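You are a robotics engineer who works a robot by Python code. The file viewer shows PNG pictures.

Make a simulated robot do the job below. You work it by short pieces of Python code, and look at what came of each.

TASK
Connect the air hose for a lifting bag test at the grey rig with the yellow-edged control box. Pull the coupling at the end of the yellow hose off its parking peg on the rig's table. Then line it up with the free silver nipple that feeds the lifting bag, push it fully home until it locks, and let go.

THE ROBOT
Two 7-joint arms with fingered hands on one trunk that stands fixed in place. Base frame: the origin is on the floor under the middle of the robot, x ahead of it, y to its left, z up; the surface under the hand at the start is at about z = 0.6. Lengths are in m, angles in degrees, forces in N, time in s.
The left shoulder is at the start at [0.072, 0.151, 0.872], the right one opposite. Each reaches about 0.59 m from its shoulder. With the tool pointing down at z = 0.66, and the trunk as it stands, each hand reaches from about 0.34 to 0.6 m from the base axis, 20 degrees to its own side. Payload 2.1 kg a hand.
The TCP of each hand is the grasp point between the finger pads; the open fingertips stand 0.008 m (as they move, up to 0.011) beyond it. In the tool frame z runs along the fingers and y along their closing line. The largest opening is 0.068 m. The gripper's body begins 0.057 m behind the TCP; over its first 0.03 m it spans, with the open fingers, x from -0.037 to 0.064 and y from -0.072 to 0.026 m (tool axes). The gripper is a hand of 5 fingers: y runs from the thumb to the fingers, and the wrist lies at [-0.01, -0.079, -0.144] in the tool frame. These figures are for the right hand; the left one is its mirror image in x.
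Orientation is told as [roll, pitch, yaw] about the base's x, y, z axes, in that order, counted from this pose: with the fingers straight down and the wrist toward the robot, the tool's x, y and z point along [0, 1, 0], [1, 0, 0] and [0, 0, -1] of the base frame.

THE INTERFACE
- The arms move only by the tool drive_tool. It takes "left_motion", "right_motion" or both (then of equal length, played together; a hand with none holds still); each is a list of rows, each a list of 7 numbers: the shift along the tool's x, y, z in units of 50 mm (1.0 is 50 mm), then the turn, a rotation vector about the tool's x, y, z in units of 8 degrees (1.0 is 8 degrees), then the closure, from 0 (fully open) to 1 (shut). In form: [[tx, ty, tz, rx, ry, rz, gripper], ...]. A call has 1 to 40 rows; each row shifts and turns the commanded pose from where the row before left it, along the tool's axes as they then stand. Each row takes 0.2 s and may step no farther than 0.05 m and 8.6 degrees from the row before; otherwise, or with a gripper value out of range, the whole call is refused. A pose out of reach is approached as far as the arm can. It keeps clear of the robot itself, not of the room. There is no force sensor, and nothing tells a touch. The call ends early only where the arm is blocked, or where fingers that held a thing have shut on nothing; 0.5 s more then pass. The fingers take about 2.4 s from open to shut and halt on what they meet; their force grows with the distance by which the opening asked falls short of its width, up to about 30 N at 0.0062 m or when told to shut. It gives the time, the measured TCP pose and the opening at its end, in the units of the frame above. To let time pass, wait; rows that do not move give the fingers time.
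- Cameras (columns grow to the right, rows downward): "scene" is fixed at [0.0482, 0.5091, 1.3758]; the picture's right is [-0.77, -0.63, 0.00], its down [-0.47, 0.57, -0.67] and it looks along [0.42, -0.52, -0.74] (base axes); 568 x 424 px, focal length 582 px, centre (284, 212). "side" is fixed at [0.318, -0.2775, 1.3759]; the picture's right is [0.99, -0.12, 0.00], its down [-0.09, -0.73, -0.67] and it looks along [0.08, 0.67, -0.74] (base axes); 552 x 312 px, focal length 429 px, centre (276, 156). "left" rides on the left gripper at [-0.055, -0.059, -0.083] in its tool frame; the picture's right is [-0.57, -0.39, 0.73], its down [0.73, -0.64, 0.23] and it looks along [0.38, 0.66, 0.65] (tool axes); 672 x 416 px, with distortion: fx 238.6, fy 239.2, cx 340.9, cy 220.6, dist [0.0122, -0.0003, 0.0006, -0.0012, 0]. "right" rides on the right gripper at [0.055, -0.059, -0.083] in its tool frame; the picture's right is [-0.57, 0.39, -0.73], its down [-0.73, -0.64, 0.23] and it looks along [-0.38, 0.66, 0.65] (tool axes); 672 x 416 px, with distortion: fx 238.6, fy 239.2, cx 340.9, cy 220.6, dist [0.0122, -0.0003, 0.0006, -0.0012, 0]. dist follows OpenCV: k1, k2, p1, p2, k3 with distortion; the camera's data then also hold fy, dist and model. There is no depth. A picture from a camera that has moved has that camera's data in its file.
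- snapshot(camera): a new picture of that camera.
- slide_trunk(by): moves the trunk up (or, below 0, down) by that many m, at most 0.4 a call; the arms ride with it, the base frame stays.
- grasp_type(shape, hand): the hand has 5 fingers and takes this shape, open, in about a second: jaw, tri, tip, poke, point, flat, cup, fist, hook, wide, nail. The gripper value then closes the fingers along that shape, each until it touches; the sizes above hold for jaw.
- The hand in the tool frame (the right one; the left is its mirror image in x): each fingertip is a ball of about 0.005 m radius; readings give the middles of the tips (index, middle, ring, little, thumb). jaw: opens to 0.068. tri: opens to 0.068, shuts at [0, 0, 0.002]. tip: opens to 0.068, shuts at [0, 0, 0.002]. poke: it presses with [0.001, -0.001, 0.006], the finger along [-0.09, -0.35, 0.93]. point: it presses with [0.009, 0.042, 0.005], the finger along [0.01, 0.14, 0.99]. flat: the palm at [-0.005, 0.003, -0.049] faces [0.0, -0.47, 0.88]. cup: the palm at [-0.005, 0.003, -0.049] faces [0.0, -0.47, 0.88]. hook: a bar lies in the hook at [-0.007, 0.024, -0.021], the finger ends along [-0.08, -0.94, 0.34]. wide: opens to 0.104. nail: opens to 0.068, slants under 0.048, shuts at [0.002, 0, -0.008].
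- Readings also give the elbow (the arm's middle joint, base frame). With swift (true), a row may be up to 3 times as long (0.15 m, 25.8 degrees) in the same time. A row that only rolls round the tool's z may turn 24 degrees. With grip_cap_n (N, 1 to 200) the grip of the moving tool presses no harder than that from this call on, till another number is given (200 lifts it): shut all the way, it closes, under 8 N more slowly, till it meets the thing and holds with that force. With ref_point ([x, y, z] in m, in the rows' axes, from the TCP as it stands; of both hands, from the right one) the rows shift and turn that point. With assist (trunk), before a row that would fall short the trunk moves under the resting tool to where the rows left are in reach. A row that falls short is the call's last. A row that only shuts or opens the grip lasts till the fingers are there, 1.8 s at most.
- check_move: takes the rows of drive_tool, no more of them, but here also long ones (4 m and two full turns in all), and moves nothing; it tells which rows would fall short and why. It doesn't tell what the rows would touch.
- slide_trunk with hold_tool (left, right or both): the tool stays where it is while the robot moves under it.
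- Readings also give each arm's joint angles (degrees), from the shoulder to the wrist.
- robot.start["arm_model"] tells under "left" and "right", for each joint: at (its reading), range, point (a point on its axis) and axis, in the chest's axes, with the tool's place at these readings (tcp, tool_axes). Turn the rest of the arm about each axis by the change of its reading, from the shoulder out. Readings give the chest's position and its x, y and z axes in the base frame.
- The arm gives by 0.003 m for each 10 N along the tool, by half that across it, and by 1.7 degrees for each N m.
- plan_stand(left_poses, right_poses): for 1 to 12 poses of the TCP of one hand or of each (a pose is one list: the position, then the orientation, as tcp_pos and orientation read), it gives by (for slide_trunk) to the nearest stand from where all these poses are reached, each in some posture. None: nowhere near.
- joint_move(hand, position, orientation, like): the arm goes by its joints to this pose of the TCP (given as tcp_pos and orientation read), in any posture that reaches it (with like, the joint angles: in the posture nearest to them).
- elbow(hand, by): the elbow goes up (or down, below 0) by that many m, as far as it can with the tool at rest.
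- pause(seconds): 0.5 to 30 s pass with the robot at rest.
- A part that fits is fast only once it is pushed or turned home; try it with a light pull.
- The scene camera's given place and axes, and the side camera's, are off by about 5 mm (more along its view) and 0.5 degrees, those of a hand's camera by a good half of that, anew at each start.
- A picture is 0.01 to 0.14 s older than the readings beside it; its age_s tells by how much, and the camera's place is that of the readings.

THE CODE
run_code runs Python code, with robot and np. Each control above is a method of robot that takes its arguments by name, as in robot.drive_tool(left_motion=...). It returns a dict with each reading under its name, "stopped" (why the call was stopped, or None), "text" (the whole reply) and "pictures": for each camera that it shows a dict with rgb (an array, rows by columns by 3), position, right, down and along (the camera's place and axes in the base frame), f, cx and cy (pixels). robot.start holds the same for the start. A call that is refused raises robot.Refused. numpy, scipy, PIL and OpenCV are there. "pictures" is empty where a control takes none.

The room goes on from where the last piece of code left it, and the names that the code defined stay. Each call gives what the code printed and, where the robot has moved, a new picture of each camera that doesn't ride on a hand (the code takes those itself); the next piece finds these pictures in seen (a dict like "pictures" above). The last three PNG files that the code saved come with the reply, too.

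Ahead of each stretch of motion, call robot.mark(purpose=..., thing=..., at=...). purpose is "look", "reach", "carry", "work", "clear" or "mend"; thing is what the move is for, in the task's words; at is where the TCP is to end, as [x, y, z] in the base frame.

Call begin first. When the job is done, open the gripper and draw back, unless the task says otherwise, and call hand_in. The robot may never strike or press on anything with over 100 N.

Request:
begin()

```text
The code runs in /workdir/runs/start0.
time_s: 0.0
left_tcp_pos: [0.2827, 0.3019, 0.9163]
left_orientation: [0.0, -0.1, -0.1]
left_gripper_width: 0.0676
left_shape: jaw
left_fingertips: [[-0.0041, 0.0385, 0.0017], [0.007, 0.0392, 0.0024], [0.0178, 0.0387, 0.0001], [0.0279, 0.0364, -0.0122], [0.0004, -0.0395, 0.0004]]
left_joint angles: [18.4, 92.8, 50.2, 112.0, 99.1, -105.6, 25.0]
left_elbow: [0.0832, 0.3686, 0.9021]
right_tcp_pos: [0.4115, 0.0739, 0.956]
right_orientation: [0.0, 0.1, 0.0]
right_gripper_width: 0.0678
right_shape: jaw
right_fingertips: [[0.0042, 0.0381, 0.0025], [-0.0067, 0.0387, 0.0036], [-0.0181, 0.0392, 0.0002], [-0.0279, 0.0369, -0.011], [-0.0001, -0.0394, 0.0012]]
right_joint angles: [137.8, -10.0, -73.5, 47.6, -103.6, 100.6, -124.1]
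right_elbow: [0.2401, -0.0908, 0.9984]
trunk travel left (down, up): [-0.115, 0.788]
chest position: [0.0574, 0.0025, 0.876]
chest axes: [[0.9716, -0.0008, -0.2366], [0.0002, 1.0, -0.0024], [0.2366, 0.0023, 0.9716]]
at 0 s; pictures: scene, side
```

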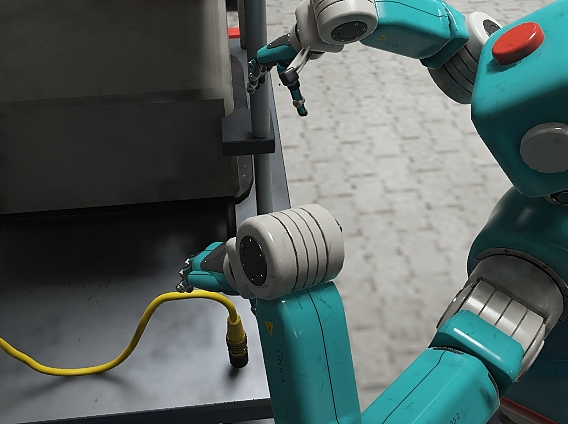

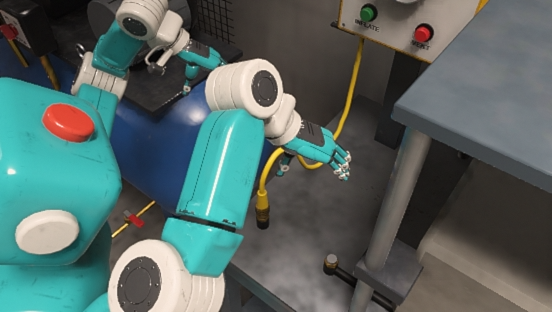

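```python
from PIL import Image
import cv2
print(robot.start.keys())
print(robot.start['arm_model'])
def save(p, name, scale=2, crop=None):
    im = Image.fromarray(p['rgb'])
    if crop: im = im.crop(crop)
    im = im.resize((int(im.width*scale), int(im.height*scale)), Image.LANCZOS)
    im.save(name)
P={}
for c in ['scene','side','left','right']:
    r = robot.snapshot(camera=c)
    P[c]=r['pictures'][c]
    print(c,{k:v for k,v in P[c].items() if k!='rgb'})
save(P['side'],'side.png',2.5)
save(P['left'],'left.png',2)
save(P['right'],'right.png',2)
```

```text
dict_keys(['stopped', 'text', 'time_s', 'left_tcp_pos', 'left_orientation', 'left_gripper_width', 'left_shape', 'left_fingertips', 'left_joint angles', 'left_elbow', 'right_tcp_pos', 'right_orientation', 'right_gripper_width', 'right_shape', 'right_fingertips', 'right_joint angles', 'right_elbow', 'trunk travel left (down, up)', 'chest position', 'chest axes', 'pictures', 'arm_model'])
{'left': {'at': [18.37, 92.78, 50.19, 112.03, 99.1, -105.63, 25.03], 'range': [[-66.0, 170.0], [-23.0, 147.0], [-147.0, 147.0], [2.0, 144.0], [-164.0, 164.0], [-115.0, 115.0], [-172.0, 172.0]], 'point': [[0.0158, 0.0896, -0.0002], [0.0158, 0.1487, -0.0001], [0.0147, 0.2142, 0.0031], [0.0214, 0.3659, 0.0341], [0.0465, 0.3625, 0.0986], [0.0933, 0.3061, 0.2145], [0.136, 0.3063, 0.1798]], 'axis': [[0.0006, -1.0, -0.0023], [0.9475, -0.0002, 0.3197], [0.0161, -0.9987, -0.0482], [0.9323, 0.0324, -0.3603], [-0.341, 0.411, -0.8455], [-0.2666, -0.9047, -0.3323], [-0.7762, -0.0028, 0.6305]], 'slides': [False, False, False, False, False, False, False], 'tcp': [0.2048, 0.2968, 0.0939], 'tool_axes': [[-0.0002, 1.0, 0.0042], [0.9706, -0.0008, 0.2405], [0.2405, 0.0042, -0.9706]]}, 'right': {'at': [137.85, -9.96, -73.45, 47.64, -103.61, 100.55, -124.05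], 'range': [[-66.0, 170.0], [-23.0, 147.0], [-147.0, 147.0], [2.0, 144.0], [-164.0, 164.0], [-115.0, 115.0], [-172.0, 172.0]], 'point': [[0.0159, -0.0938, -0.0007], [0.016, -0.153, -0.0008], [0.059, -0.1417, 0.0473], [0.1514, -0.0916, 0.1612], [0.1824, -0.052, 0.2089], [0.2104, 0.0594, 0.2837], [0.253, 0.0596, 0.249]], 'axis': [[0.0006, -1.0, -0.0023], [0.7445, 0.002, -0.6676], [0.6574, 0.1716, 0.7337], [-0.6807, -0.2825, 0.676], [0.2042, 0.813, 0.5453], [-0.5237, 0.5614, -0.6408], [0.7757, 0.0033, -0.6311]], 'slides': [False, False, False, False, False, False, False], 'tcp': [0.3217, 0.0699, 0.1631], 'tool_axes': [[-0.0015, 1.0, 0.0034], [0.9708, 0.0006, 0.2397], [0.2397, 0.0036, -0.9708]]}}
scene {'position': array([0.0482, 0.5091, 1.3758]), 'right': array([-0.7748, -0.6322,  0.    ]), 'down': array([-0.4684,  0.5741, -0.6716]), 'along': array([ 0.4246, -0.5203, -0.7409]), 'f': 582.5, 'cx': 284.0, 'cy': 212.0, 'age_s': 0.032}
side {'position': array([ 0.318 , -0.2775,  1.3759]), 'right': array([ 0.9927, -0.1209,  0.    ]), 'down': array([-0.0894, -0.7335, -0.6738]), 'along': array([ 0.0815,  0.6689, -0.7389]), 'f': 428.6, 'cx': 276.0, 'cy': 156.0, 'age_s': 0.042}
left {'position': array([0.2237, 0.2453, 0.9999]), 'right': array([-0.3882, -0.5657, -0.7276]), 'down': array([-0.6399,  0.7335, -0.2289]), 'along': array([ 0.6631,  0.3767, -0.6467]), 'f': 238.6, 'cx': 340.9, 'cy': 220.6, 'fy': 239.2, 'dist': array([ 0.0122, -0.0003,  0.0006, -0.0012,  0.    ]), 'model': 'radial', 'age_s': 0.032}
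right {'position': array([0.3541, 0.1287, 1.0394]), 'right': array([ 0.3887, -0.5635,  0.729 ]), 'down': array([-0.6394, -0.7346, -0.2269]), 'along': array([ 0.6633, -0.3779, -0.6459]), 'f': 238.6, 'cx': 340.9, 'cy': 220.6, 'fy': 239.2, 'dist': array([ 0.0122, -0.0003,  0.0006, -0.0012,  0.    ]), 'model': 'radial', 'age_s': 0.032}
at 0 s; pictures: side.png, left.png, right.png
```

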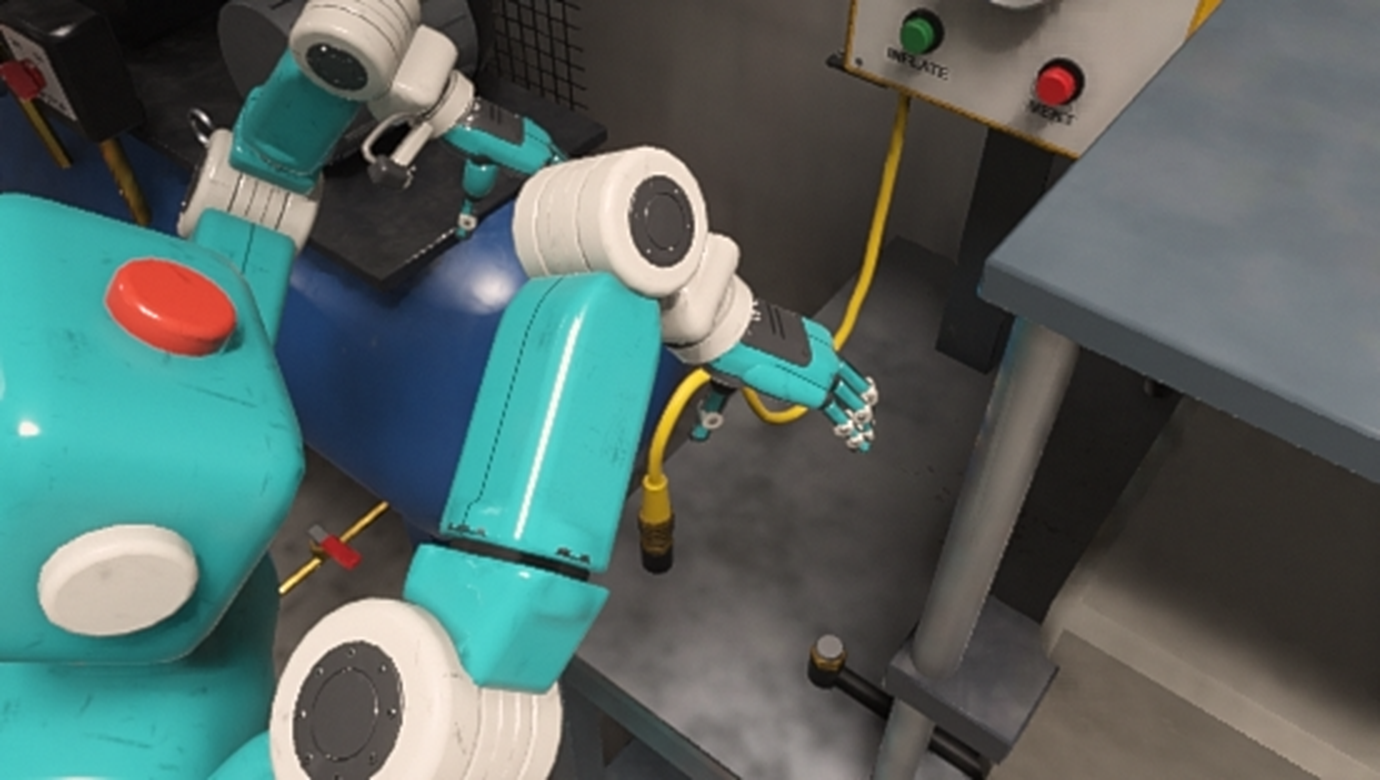

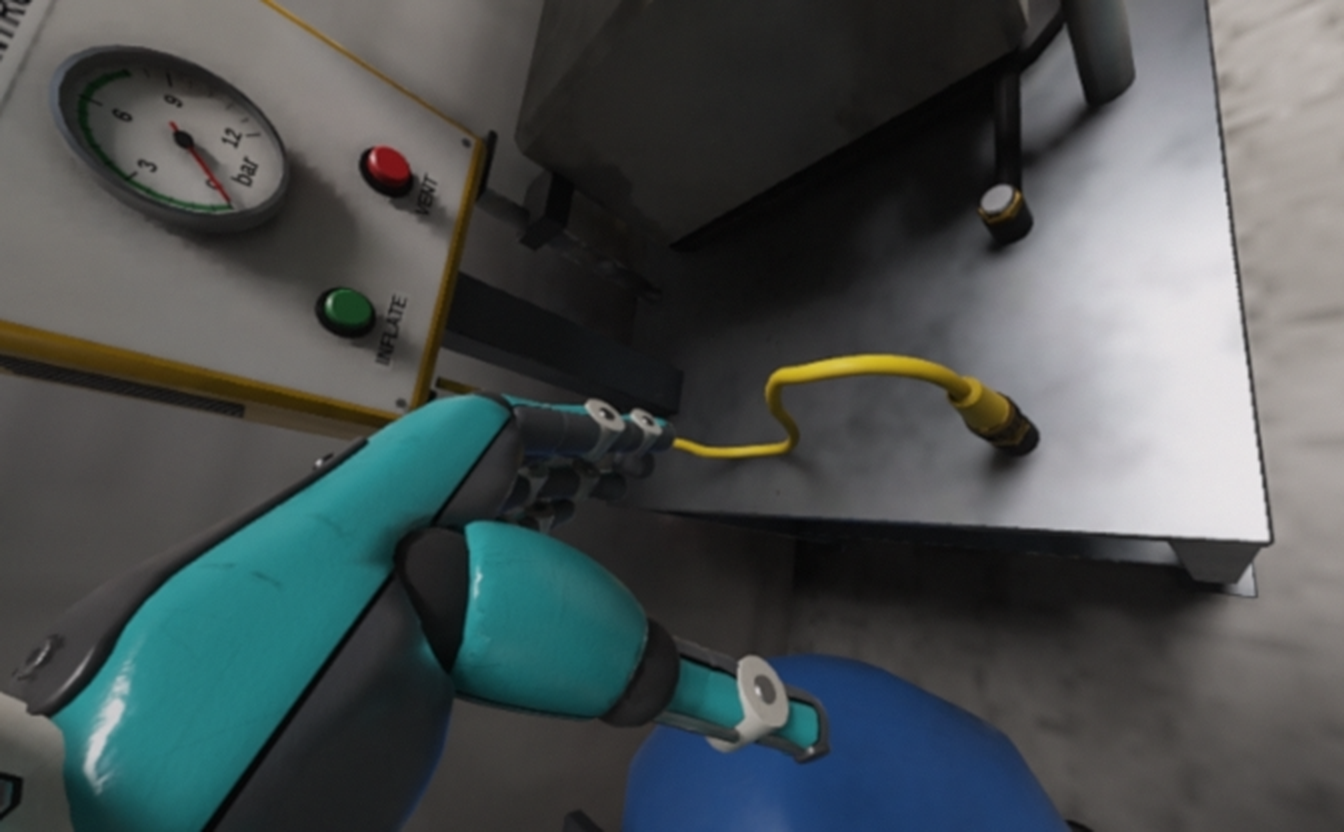

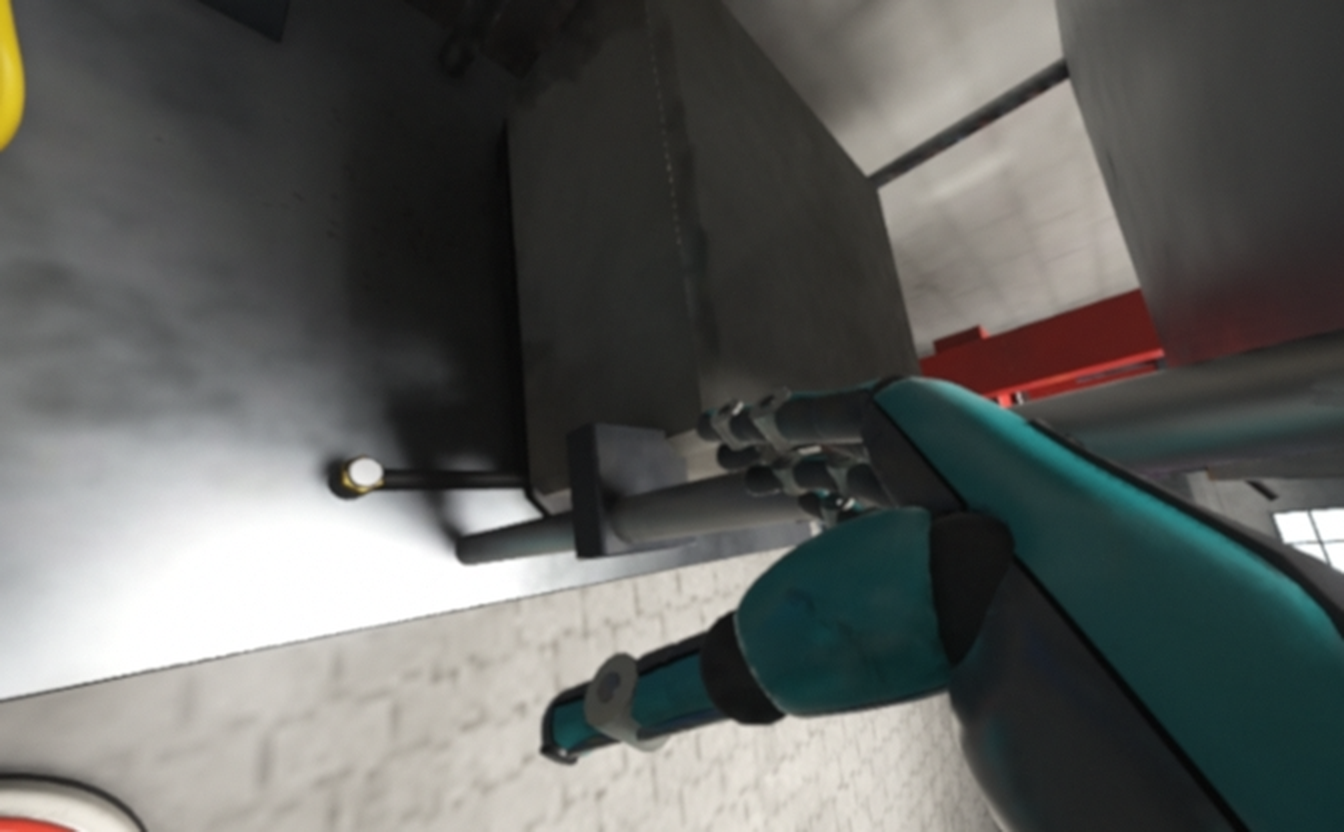

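```python
def crop(p, cx, cy, half=30, scale=10, gamma=1.0, grid=True):
    from PIL import ImageDraw
    x0,y0=int(cx-half),int(cy-half)
    a=p['rgb'].astype(float)/255
    a=(a**gamma*255).astype(np.uint8)
    im=Image.fromarray(a).crop((x0,y0,x0+2*half,y0+2*half)).resize((2*half*scale,)*2,Image.BICUBIC)
    d=ImageDraw.Draw(im)
    if grid:
        for u in range((x0//10+1)*10,x0+2*half,10):
            X=(u-x0+0.5)*scale
            d.line([(X,0),(X,8)],fill=(255,0,0)); d.text((X+2,8),str(u),fill=(255,80,80))
        for v in range((y0//10+1)*10,y0+2*half,10):
            Y=(v-y0+0.5)*scale
            d.line([(0,Y),(8,Y)],fill=(255,0,0)); d.text((10,Y-5),str(v),fill=(255,80,80))
    return im
def row(ims,name):
    W=sum(i.width for i in ims);H=max(i.height for i in ims)
    o=Image.new('RGB',(W,H));x=0
    for i in ims: o.paste(i,(x,0));x+=i.width
    o.save(name)
row([crop(P['scene'],237,338,40,7,0.7),crop(P['side'],263,205,35,8,0.7),crop(P['left'],495,205,35,8,0.7)],'a.png')
row([crop(P['side'],333,265,25,11,0.7),crop(P['left'],503,106,25,11,0.7),crop(P['right'],180,238,25,11,0.7)],'b.png')
save(P['scene'],'scene.png',2.3)
```

```text
at 0 s; pictures: a.png, b.png, scene.png
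```

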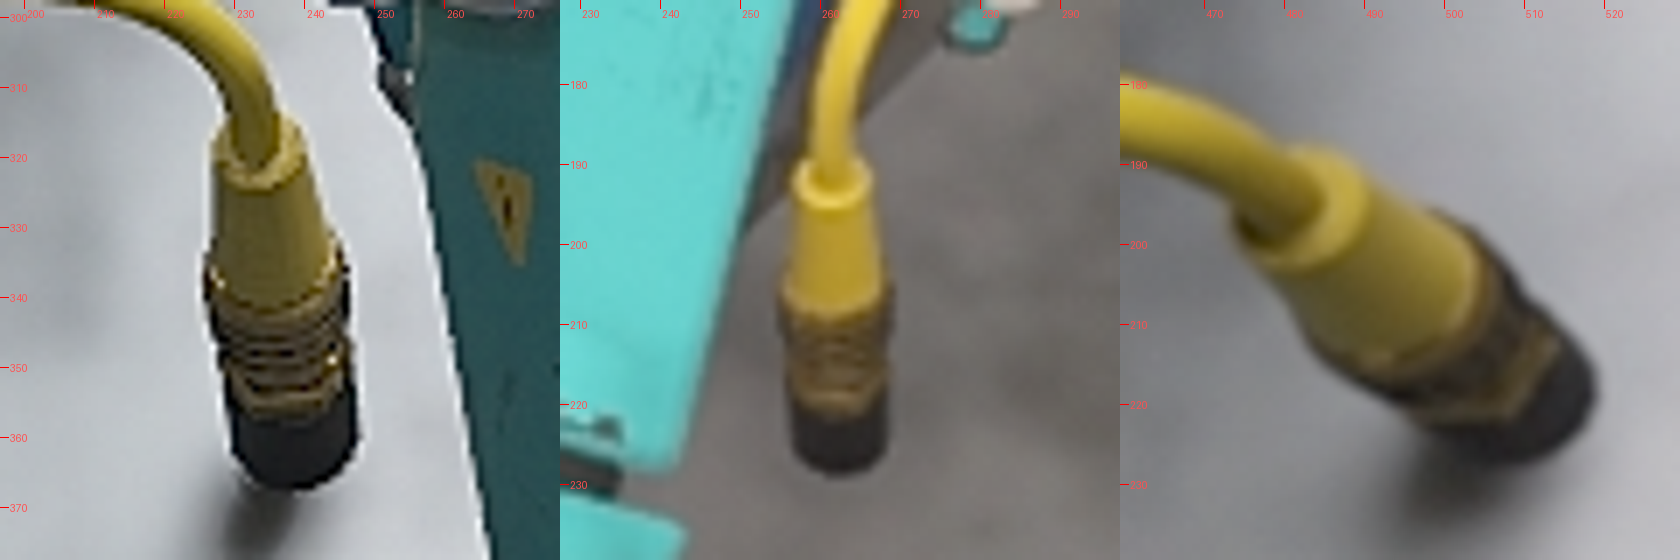

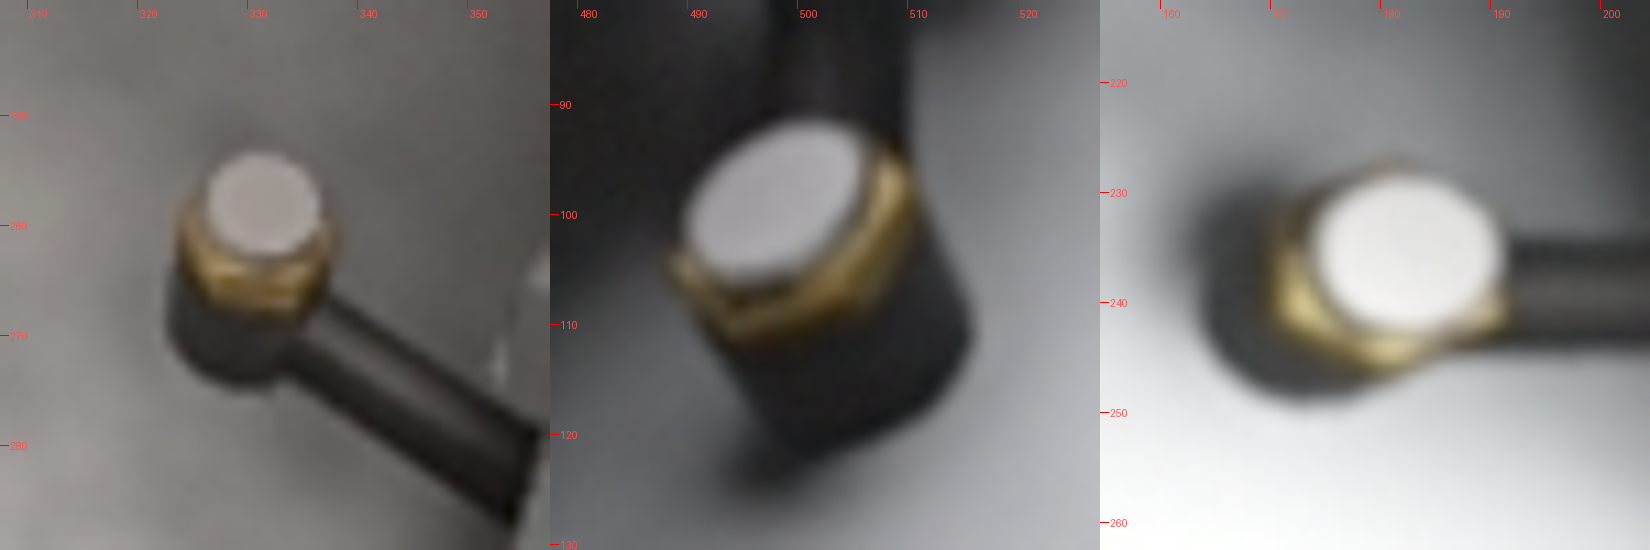

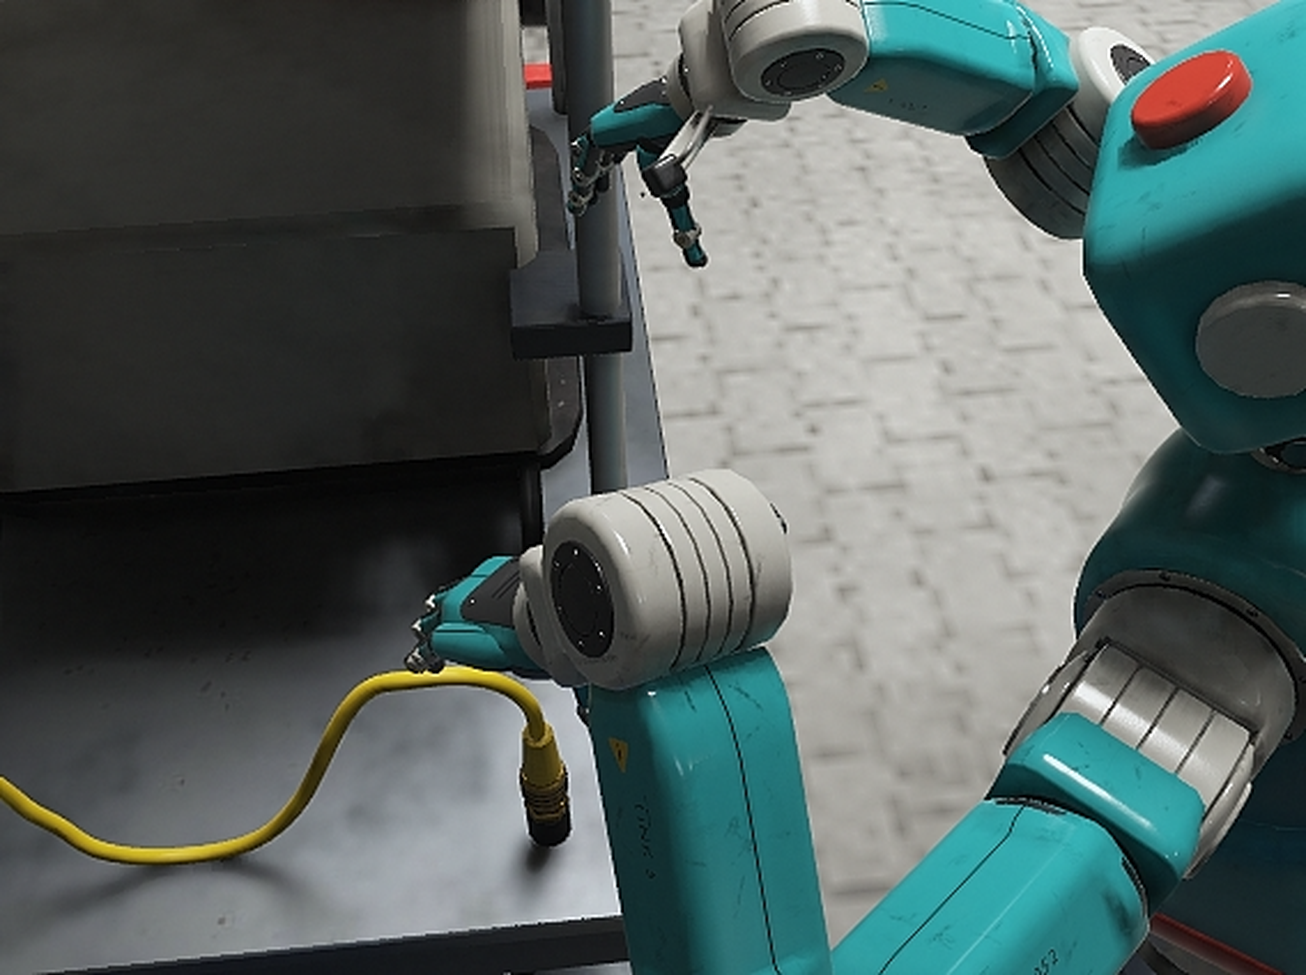

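```python
np.set_printoptions(precision=4,suppress=True)
def ray(p,u,v):
    fx=p['f'];fy=p.get('fy',fx)
    # pixel index -> continuous
    if 'dist' in p:
        K=np.array([[fx,0,p['cx']],[0,fy,p['cy']],[0,0,1]])
        x,y=cv2.undistortPoints(np.array([[[u+PO,v+PO]]],float),K,np.array(p['dist'],float))[0,0]
    else:
        x=(u+PO-p['cx'])/fx;y=(v+PO-p['cy'])/fy
    d=x*np.array(p['right'])+y*np.array(p['down'])+np.array(p['along'])
    return np.array(p['position']),d/np.linalg.norm(d)
PO=0.5
def proj(p,X):
    X=np.atleast_2d(X)-p['position']
    c=np.stack([X@p['right'],X@p['down'],X@p['along']],1)
    fx=p['f'];fy=p.get('fy',fx)
    K=np.array([[fx,0,p['cx']],[0,fy,p['cy']],[0,0,1]])
    uv,_=cv2.projectPoints(c,np.zeros(3),np.zeros(3),K,np.array(p.get('dist',np.zeros(5)),float))
    return uv[:,0]-PO
def tri(obs,verbose=True):
    A=np.zeros((3,3));b=np.zeros(3)
    for p,u,v in obs:
        o,d=ray(p,u,v);M=np.eye(3)-np.outer(d,d);A+=M;b+=M@o
    X=np.linalg.solve(A,b)
    if verbose: print(X,[ (proj(p,X)[0]-[u,v]).round(1) for p,u,v in obs])
    return X
def onz(p,u,v,z):
    o,d=ray(p,u,v);return o+d*(z-o[2])/d[2]
S,D,L,R=P['scene'],P['side'],P['left'],P['right']
print('boot top'); tri([(S,233.3,318.5),(D,261.5,192),(L,482,195.5)])
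print('boot bottom'); tri([(S,235.8,336),(D,262,204.5),(L,494.5,206)])
print('peg base'); tri([(S,238.5,360),(D,262.5,224),(L,509,218.5)])
print('nipple top'); tri([(D,331,258),(L,498,98.5),(R,182.5,235.5)])
print('nipple base'); tri([(D,329.3,269),(L,505,113),(R,173,241)])
print('column base'); tri([(L,553,40),(R,238,274)])
print('table corner', onz(L,636,271,0.6), onz(L,605,0,0.6), onz(R,0,350,0.6), onz(D,230,262,0.6), onz(D,295,311,0.6))
print('left edge', onz(L,310,253,0.6), onz(S,0,423,0.6), onz(S,268,398,0.6))
```

```text
boot top
[0.3565 0.2337 0.7137] [array([0.9, 1.3]), array([ 1.9, -1.7]), array([ 3.6, -0.3])]
boot bottom
[0.3559 0.234  0.6709] [array([0.5, 0.9]), array([ 1.5, -1.3]), array([ 3. , -0.1])]
peg base
[0.3563 0.2337 0.6015] [array([0.6, 1. ]), array([ 1.9, -1.5]), array([3.3, 0.1])]
nipple top
[0.4778 0.1127 0.6447] [array([ 3.2, -1.4]), array([ 4.1, -1.7]), array([-3.8,  0.3])]
nipple base
[0.4782 0.1127 0.6022] [array([ 2.9, -1.6]), array([ 4.8, -1. ]), array([-2.4, -0.3])]
column base
[ 0.5147 -0.0034  0.5886] [array([ 3.4, -1.8]), array([-0.3, -2. ])]
table corner [0.2376 0.2045 0.6   ] [ 0.4891 -0.0475  0.6   ] [0.3018 0.1324 0.6   ] [0.2785 0.1501 0.6   ] [0.3923 0.036  0.6   ]
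left edge [0.6502 0.6206 0.6   ] [0.5458 0.5058 0.6   ] [0.2878 0.2497 0.6   ]
at 0 s; pictures: none, as the robot has not moved
```

```python
from scipy.spatial.transform import Rotation as Rot, Slerp
R0=np.array([[0,1,0],[1,0,0],[0,0,-1.]]).T
def o2R(o): return Rot.from_euler('xyz',o,degrees=True).as_matrix()@R0
def R2o(Rm): return Rot.from_matrix(Rm@R0.T).as_euler('xyz',degrees=True)
def side_R(psi,th):
    p,t=np.radians([psi,th])
    z=np.array([np.cos(p)*np.cos(t),np.sin(p)*np.cos(t),-np.sin(t)]);y=np.array([-np.sin(p),np.cos(p),0]);x=np.cross(y,z)
    return np.stack([x,y,z],1)
def rows_from(p0,Rm0,poses):
    rows=[];p,Rm=np.array(p0,float),Rm0
    for q,Q,g in poses:
        t=Rm.T@(np.array(q)-p)/0.05
        r=np.degrees(Rot.from_matrix(Rm.T@Q).as_rotvec())/8
        rows.append([float(a) for a in (*t,*r,g)]);p,Rm=np.array(q,float),Q
    return rows
def seg(p0,Ra,p1,Rb,g,n=None,step=0.03,astep=7.0,g0=None):
    p0=np.array(p0,float);p1=np.array(p1,float)
    ang=np.degrees(np.linalg.norm(Rot.from_matrix(Ra.T@Rb).as_rotvec()))
    if n is None: n=max(1,int(np.ceil(max(np.linalg.norm(p1-p0)/step,ang/astep))))
    sl=Slerp([0,1],Rot.from_matrix([Ra,Rb]))
    return [(p0+(p1-p0)*s,sl(s).as_matrix(),g if g0 is None else g0+(g-g0)*s) for s in np.arange(1,n+1)/n]
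st=robot.start
p0=np.array(st['left_tcp_pos']);Rs=o2R(st['left_orientation'])
peg=np.array([0.356,0.234,0.66]);nip=np.array([0.478,0.113,0.66])
for psi,th in [(-45,20),(-45,30),(-30,20),(-60,20),(-15,20)]:
    Rg=side_R(psi,th)
    pre=peg-Rg[:,2]*0.07
    poses=seg(p0,Rs,pre,Rg,0)+seg(pre,Rg,peg,Rg,0)+seg(peg,Rg,peg+[0,0,.035],Rg,0)+seg(peg+[0,0,.035],Rg,nip+[0,0,.035],Rg,0)+seg(nip+[0,0,.035],Rg,nip,Rg,0)
    r=robot.check_move(left_motion=rows_from(p0,Rs,poses))
    print(psi,th,len(poses),R2o(Rg),r['text'])
# surroundings
print('top plate corner', [onz(D,394,104,z) for z in (1.0,1.05,1.1,1.15)])
print('collar'); tri([(S,274,138),(D,356,265),(R,302,276)])
print('compressor plate corner',[onz(D,153,111,z) for z in (0.4,0.5,0.6,0.7)])
print('tank edge L',[onz(L,400,328,z) for z in (0.2,0.3,0.4,0.5)],[onz(L,530,410,z) for z in (0.2,0.3,0.4,0.5)])
print('tank edge D',[onz(D,150,200,z) for z in (0.2,0.3,0.4,0.5)])
print('buttons'); tri([(D,367,14),(L,174,156)]);tri([(D,422,34),(L,194,83)])
```

```text
-45 20 25 [-70.   0.  45.] every row is in reach
left fingertips at the last pose, as now bent (base frame): [[0.504, 0.136, 0.663], [0.503, 0.139, 0.652], [0.498, 0.143, 0.643], [0.487, 0.152, 0.638], [0.448, 0.083, 0.66]]
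-45 30 24 [-60.   0.  45.] every row is in reach
left fingertips at the last pose, as now bent (base frame): [[0.505, 0.136, 0.662], [0.502, 0.14, 0.652], [0.497, 0.145, 0.644], [0.484, 0.155, 0.642], [0.449, 0.083, 0.66]]
-30 20 26 [-70.   0.  60.] left hand would fall short: row 8, 9 (row 8: joint 4 at its end (1 is at the shoulder); short by 0.009 m and 3.0 degrees; another posture of the arm reaches the last pose; with assist the robot looks for a place from which the rows are in reach)
left fingertips at the last pose, as now bent (base frame): [[0.497, 0.143, 0.663], [0.495, 0.145, 0.652], [0.49, 0.149, 0.643], [0.476, 0.154, 0.638], [0.457, 0.077, 0.66]]
-60 20 24 [-70.   0.  30.] every row is in reach
left fingertips at the last pose, as now bent (base frame): [[0.51, 0.127, 0.663], [0.51, 0.13, 0.653], [0.506, 0.136, 0.643], [0.497, 0.148, 0.638], [0.442, 0.091, 0.66]]
-15 20 28 [-70.   0.  75.] left hand would fall short: row 7, 8, 9, 10, 11, 12, 13, 14, 15, 16, 18, 19, 20, 21, 22, 23, 24, 25, 26 (row 7: joint 4 at its end (1 is at the shoulder); short by 0.014 m and 6.0 degrees; another posture of the arm reaches the last pose; with assist the robot looks for a place from which the rows are in reach)
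left fingertips at the last pose, as now bent (base frame): [[0.489, 0.148, 0.663], [0.486, 0.149, 0.652], [0.48, 0.151, 0.643], [0.465, 0.153, 0.638], [0.467, 0.074, 0.659]]
top plate corner [array([0.5275, 0.1359, 1.    ]), array([0.4996, 0.0809, 1.05  ]), array([0.4718, 0.0259, 1.1   ]), array([ 0.4439, -0.0291,  1.15  ])]
collar
[0.4735 0.0063 0.8144] [array([ 1.6, -1.7]), array([ 2.9, -1. ]), array([-4.6,  1.3])]
compressor plate corner [array([0.0365, 0.8599, 0.4   ]), array([0.0654, 0.7433, 0.5   ]), array([0.0942, 0.6268, 0.6   ]), array([0.123 , 0.5102, 0.7   ])]
tank edge L [array([0.4631, 0.7311, 0.2   ]), array([0.4332, 0.6703, 0.3   ]), array([0.4033, 0.6096, 0.4   ]), array([0.3733, 0.5489, 0.5   ])] [array([0.1421, 0.5352, 0.2   ]), array([0.1523, 0.4989, 0.3   ]), array([0.1625, 0.4627, 0.4   ]), array([0.1727, 0.4265, 0.5   ])]
tank edge D [array([0.0004, 0.6357, 0.2   ]), array([0.0274, 0.558 , 0.3   ]), array([0.0544, 0.4804, 0.4   ]), array([0.0814, 0.4027, 0.5   ])]
buttons
[0.5723 0.424  0.9708] [array([-0.5, -2. ]), array([ 3.1, -0.7])]
[0.6491 0.3453 0.9718] [array([-0.2, -2.2]), array([ 2.8, -0.2])]
at 0 s; pictures: scene, side
```

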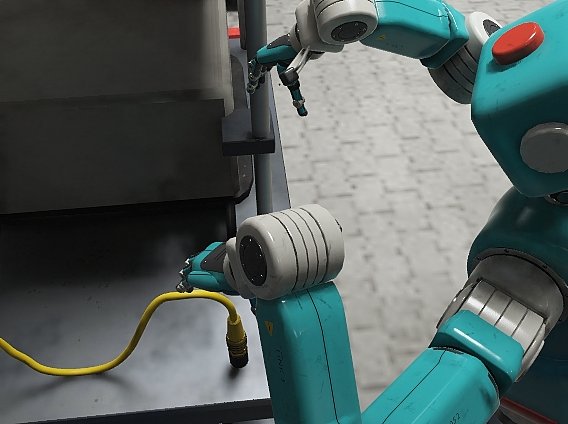

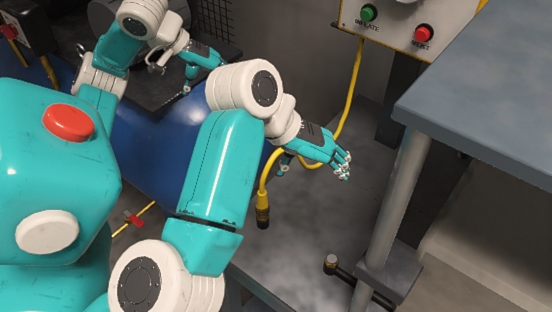

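```python
def smooth(p0,Ra,p1,Rb,g,n,g0=None,ctrl=None):
    p0=np.array(p0,float);p1=np.array(p1,float)
    w=np.ones(n); 
    if n>=5: w[0]=w[-1]=0.45; w[1]=w[-2]=0.85
    ss=np.clip(np.cumsum(w)/w.sum(),0,1)
    sl=Slerp([0,1],Rot.from_matrix([Ra,Rb]))
    c=(p0+p1)/2 if ctrl is None else np.array(ctrl)
    return [((1-s)**2*p0+2*s*(1-s)*c+s*s*p1,sl(s).as_matrix(),g if g0 is None else g0+(g-g0)*s) for s in ss]
Rg=side_R(-52,16)
grasp=np.array([0.356,0.234,0.664])
pre=grasp-Rg[:,2]*0.06
poses=smooth(p0,Rs,pre,Rg,0,12,ctrl=grasp-Rg[:,2]*0.12+[0,0,0.06])
rows=rows_from(p0,Rs,poses)
print(np.array(rows)); print(np.array([p[0] for p in poses]))
ext=poses+seg(pre,Rg,grasp,Rg,0)+seg(grasp,Rg,grasp+[0,0,.035],Rg,0)+seg(grasp+[0,0,.035],Rg,nip+[0,0,.035],Rg,0)+seg(nip+[0,0,.035],Rg,nip,Rg,0)
chk=robot.check_move(left_motion=rows_from(p0,Rs,ext))['text'];print(chk)
HIST=[dict(P=P,r=st)]
def snaps(r=None):
    Q={c:robot.snapshot(camera=c)['pictures'][c] for c in ['scene','side','left','right']}
    HIST.append(dict(P=Q,r=r));return Q
if chk.startswith('every row'):
    robot.mark(purpose='reach',thing='coupling of the yellow hose',at=[float(a) for a in grasp])
    r=robot.drive_tool(left_motion=rows);print(r['text'])
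    cmd_p,cmd_R=pre.copy(),Rg.copy()
    P1=snaps(r)
    save(P1['left'],'left.png',2);save(P1['right'],'right.png',2)
```

```text
[[ 0.0366  0.0045  0.2674 -0.1298 -0.3771 -0.1732  0.    ]
 [ 0.0811  0.008   0.4855 -0.2452 -0.7123 -0.3272  0.    ]
 [ 0.1244  0.0063  0.5361 -0.2885 -0.838  -0.3849  0.    ]
 [ 0.1536  0.0041  0.4972 -0.2885 -0.838  -0.3849  0.    ]
 [ 0.1754  0.0039  0.4596 -0.2885 -0.838  -0.3849  0.    ]
 [ 0.1905  0.0049  0.4243 -0.2885 -0.838  -0.3849  0.    ]
 [ 0.1998  0.0064  0.3924 -0.2885 -0.838  -0.3849  0.    ]
 [ 0.2043  0.0077  0.3646 -0.2885 -0.838  -0.3849  0.    ]
 [ 0.2053  0.0081  0.3412 -0.2885 -0.838  -0.3849  0.    ]
 [ 0.2041  0.0071  0.3227 -0.2885 -0.838  -0.3849  0.    ]
 [ 0.1741  0.0037  0.2618 -0.2452 -0.7123 -0.3272  0.    ]
 [ 0.0947  0.0006  0.1334 -0.1298 -0.3771 -0.1732  0.    ]]
[[0.283  0.3037 0.9029]
 [0.2838 0.3065 0.8785]
 [0.2853 0.3087 0.8511]
 [0.2873 0.3096 0.8252]
 [0.29   0.3093 0.8007]
 [0.2933 0.3078 0.7777]
 [0.2972 0.3051 0.7562]
 [0.3016 0.3011 0.7362]
 [0.3066 0.2959 0.7176]
 [0.3123 0.2896 0.7006]
 [0.3175 0.2832 0.6872]
 [0.3205 0.2794 0.6805]]
every row is in reach
left fingertips at the last pose, as now bent (base frame): [[0.508, 0.133, 0.663], [0.507, 0.135, 0.652], [0.503, 0.14, 0.643], [0.493, 0.15, 0.636], [0.446, 0.087, 0.66]]
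time_s: 3.5
left_tcp_pos: [0.3175, 0.2786, 0.68]
left_orientation: [-73.8, 0.0, 38.1]
left_gripper_width: 0.0676
left_shape: jaw
left_fingertips: [[-0.0041, 0.0385, 0.0017], [0.007, 0.0392, 0.0024], [0.0178, 0.0387, 0.0001], [0.0284, 0.0368, -0.013], [0.0004, -0.0395, 0.0004]]
left_joint angles: [-2.0, 6.9, 52.3, 116.7, 82.0, -66.3, 20.6]
left_elbow: [0.0323, 0.1985, 0.6626]
right_tcp_pos: [0.4116, 0.0741, 0.9558]
right_orientation: [0.0, 0.1, 0.0]
right_gripper_width: 0.0678
right_shape: jaw
right_fingertips: [[0.0042, 0.0381, 0.0025], [-0.0067, 0.0387, 0.0036], [-0.0181, 0.0392, 0.0002], [-0.0279, 0.0369, -0.011], [-0.0001, -0.0394, 0.0012]]
right_joint angles: [137.9, -10.4, -73.5, 46.8, -103.6, 100.5, -124.4]
right_elbow: [0.2416, -0.0861, 1.0016]
left joints allow a turn about the tool's z of: [170.0, -180.0]
trunk travel left (down, up): [-0.115, 0.788]
chest position: [0.056, 0.0014, 0.8757]
chest axes: [[0.9717, -0.0004, -0.2363], [0.0, 1.0, -0.0017], [0.2363, 0.0016, 0.9717]]
at 4 s; pictures: scene, side, left.png, right.png
```

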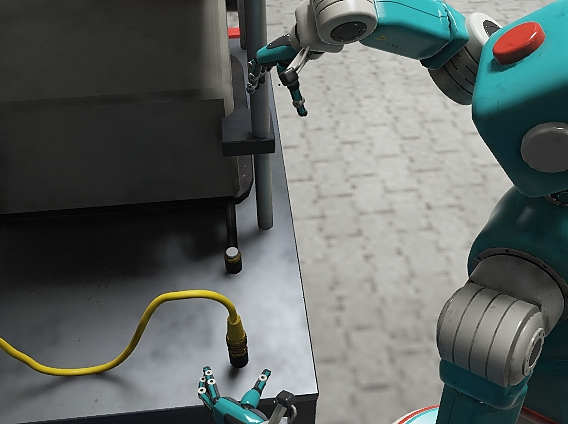

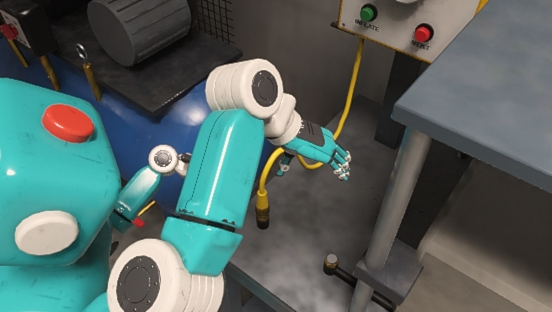

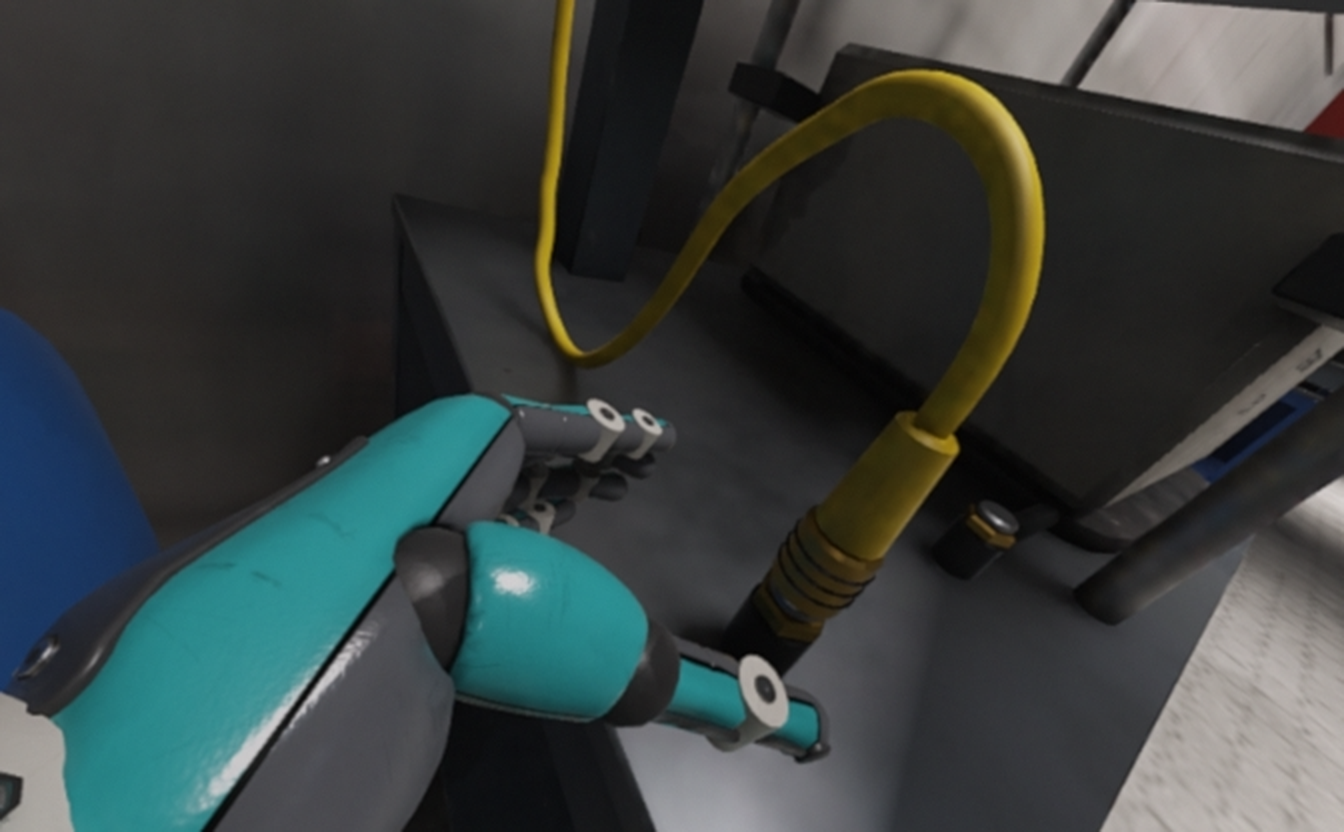

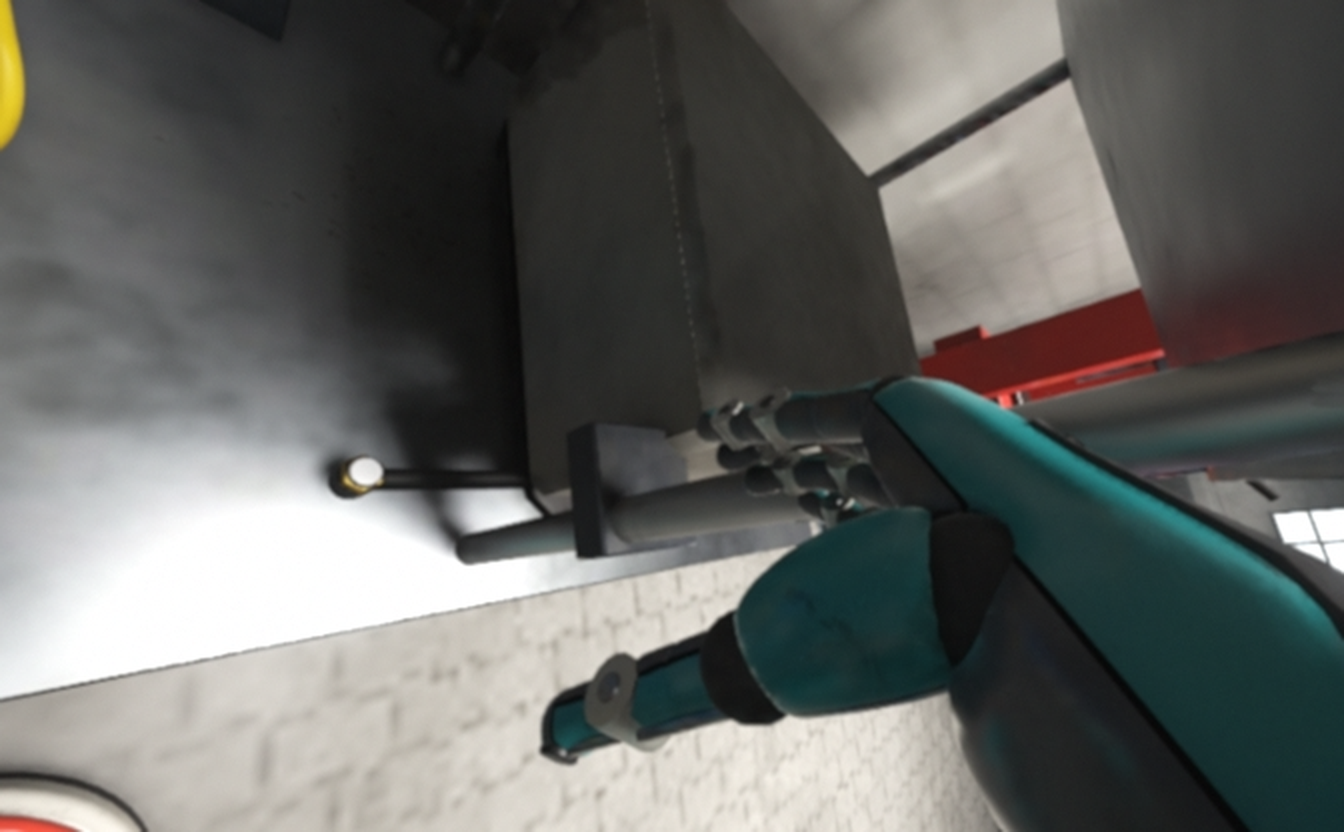

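```python
L1=P1['left'];S1=P1['scene']
print({k:v for k,v in L1.items() if k!='rgb'})
row([crop(L1,420,270,75,7,0.55),crop(L1,488,268,30,10,0.55)],'a.png')
row([crop(S1,233,260,25,12,0.7),crop(S1,235,385,45,10,0.7)],'b.png')
Rm=o2R(r['left_orientation']);tp=np.array(r['left_tcp_pos'])
tips=tp+np.array(r['left_fingertips'])@Rm.T
print(proj(S1,tips));print(proj(L1,tips))
print(proj(L1,[[0.356,0.234,z] for z in (0.6,0.635,0.645,0.671,0.714)]), proj(L1,[0.478,0.113,0.645]))
row([crop(L1,315,228,30,12,0.55),crop(L1,395,360,30,12,0.55)],'c.png')
```

```text
{'position': array([0.232 , 0.2931, 0.7574]), 'right': array([ 0.2266, -0.9123,  0.341 ]), 'down': array([-0.4949, -0.4094, -0.7665]), 'along': array([ 0.8389,  0.005 , -0.5443]), 'f': 238.6, 'cx': 340.9, 'cy': 220.6, 'fy': 239.2, 'dist': array([ 0.0122, -0.0003,  0.0006, -0.0012,  0.    ]), 'model': 'radial', 'age_s': 0.025}
[[204.7266 369.9432]
 [204.8203 375.5899]
 [205.5086 382.7732]
 [206.1613 396.347 ]
 [265.2955 374.2708]]
[[331.7459 212.5583]
 [322.022  225.8373]
 [309.8844 238.3381]
 [283.4106 249.2579]
 [398.7627 353.1212]]
[[376.142  325.8492]
 [396.8705 299.8139]
 [403.6681 291.2894]
 [423.6398 266.2822]
 [466.5158 212.7884]] [[503.5792 254.5354]]
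at 4 s; pictures: a.png, b.png, c.png
```

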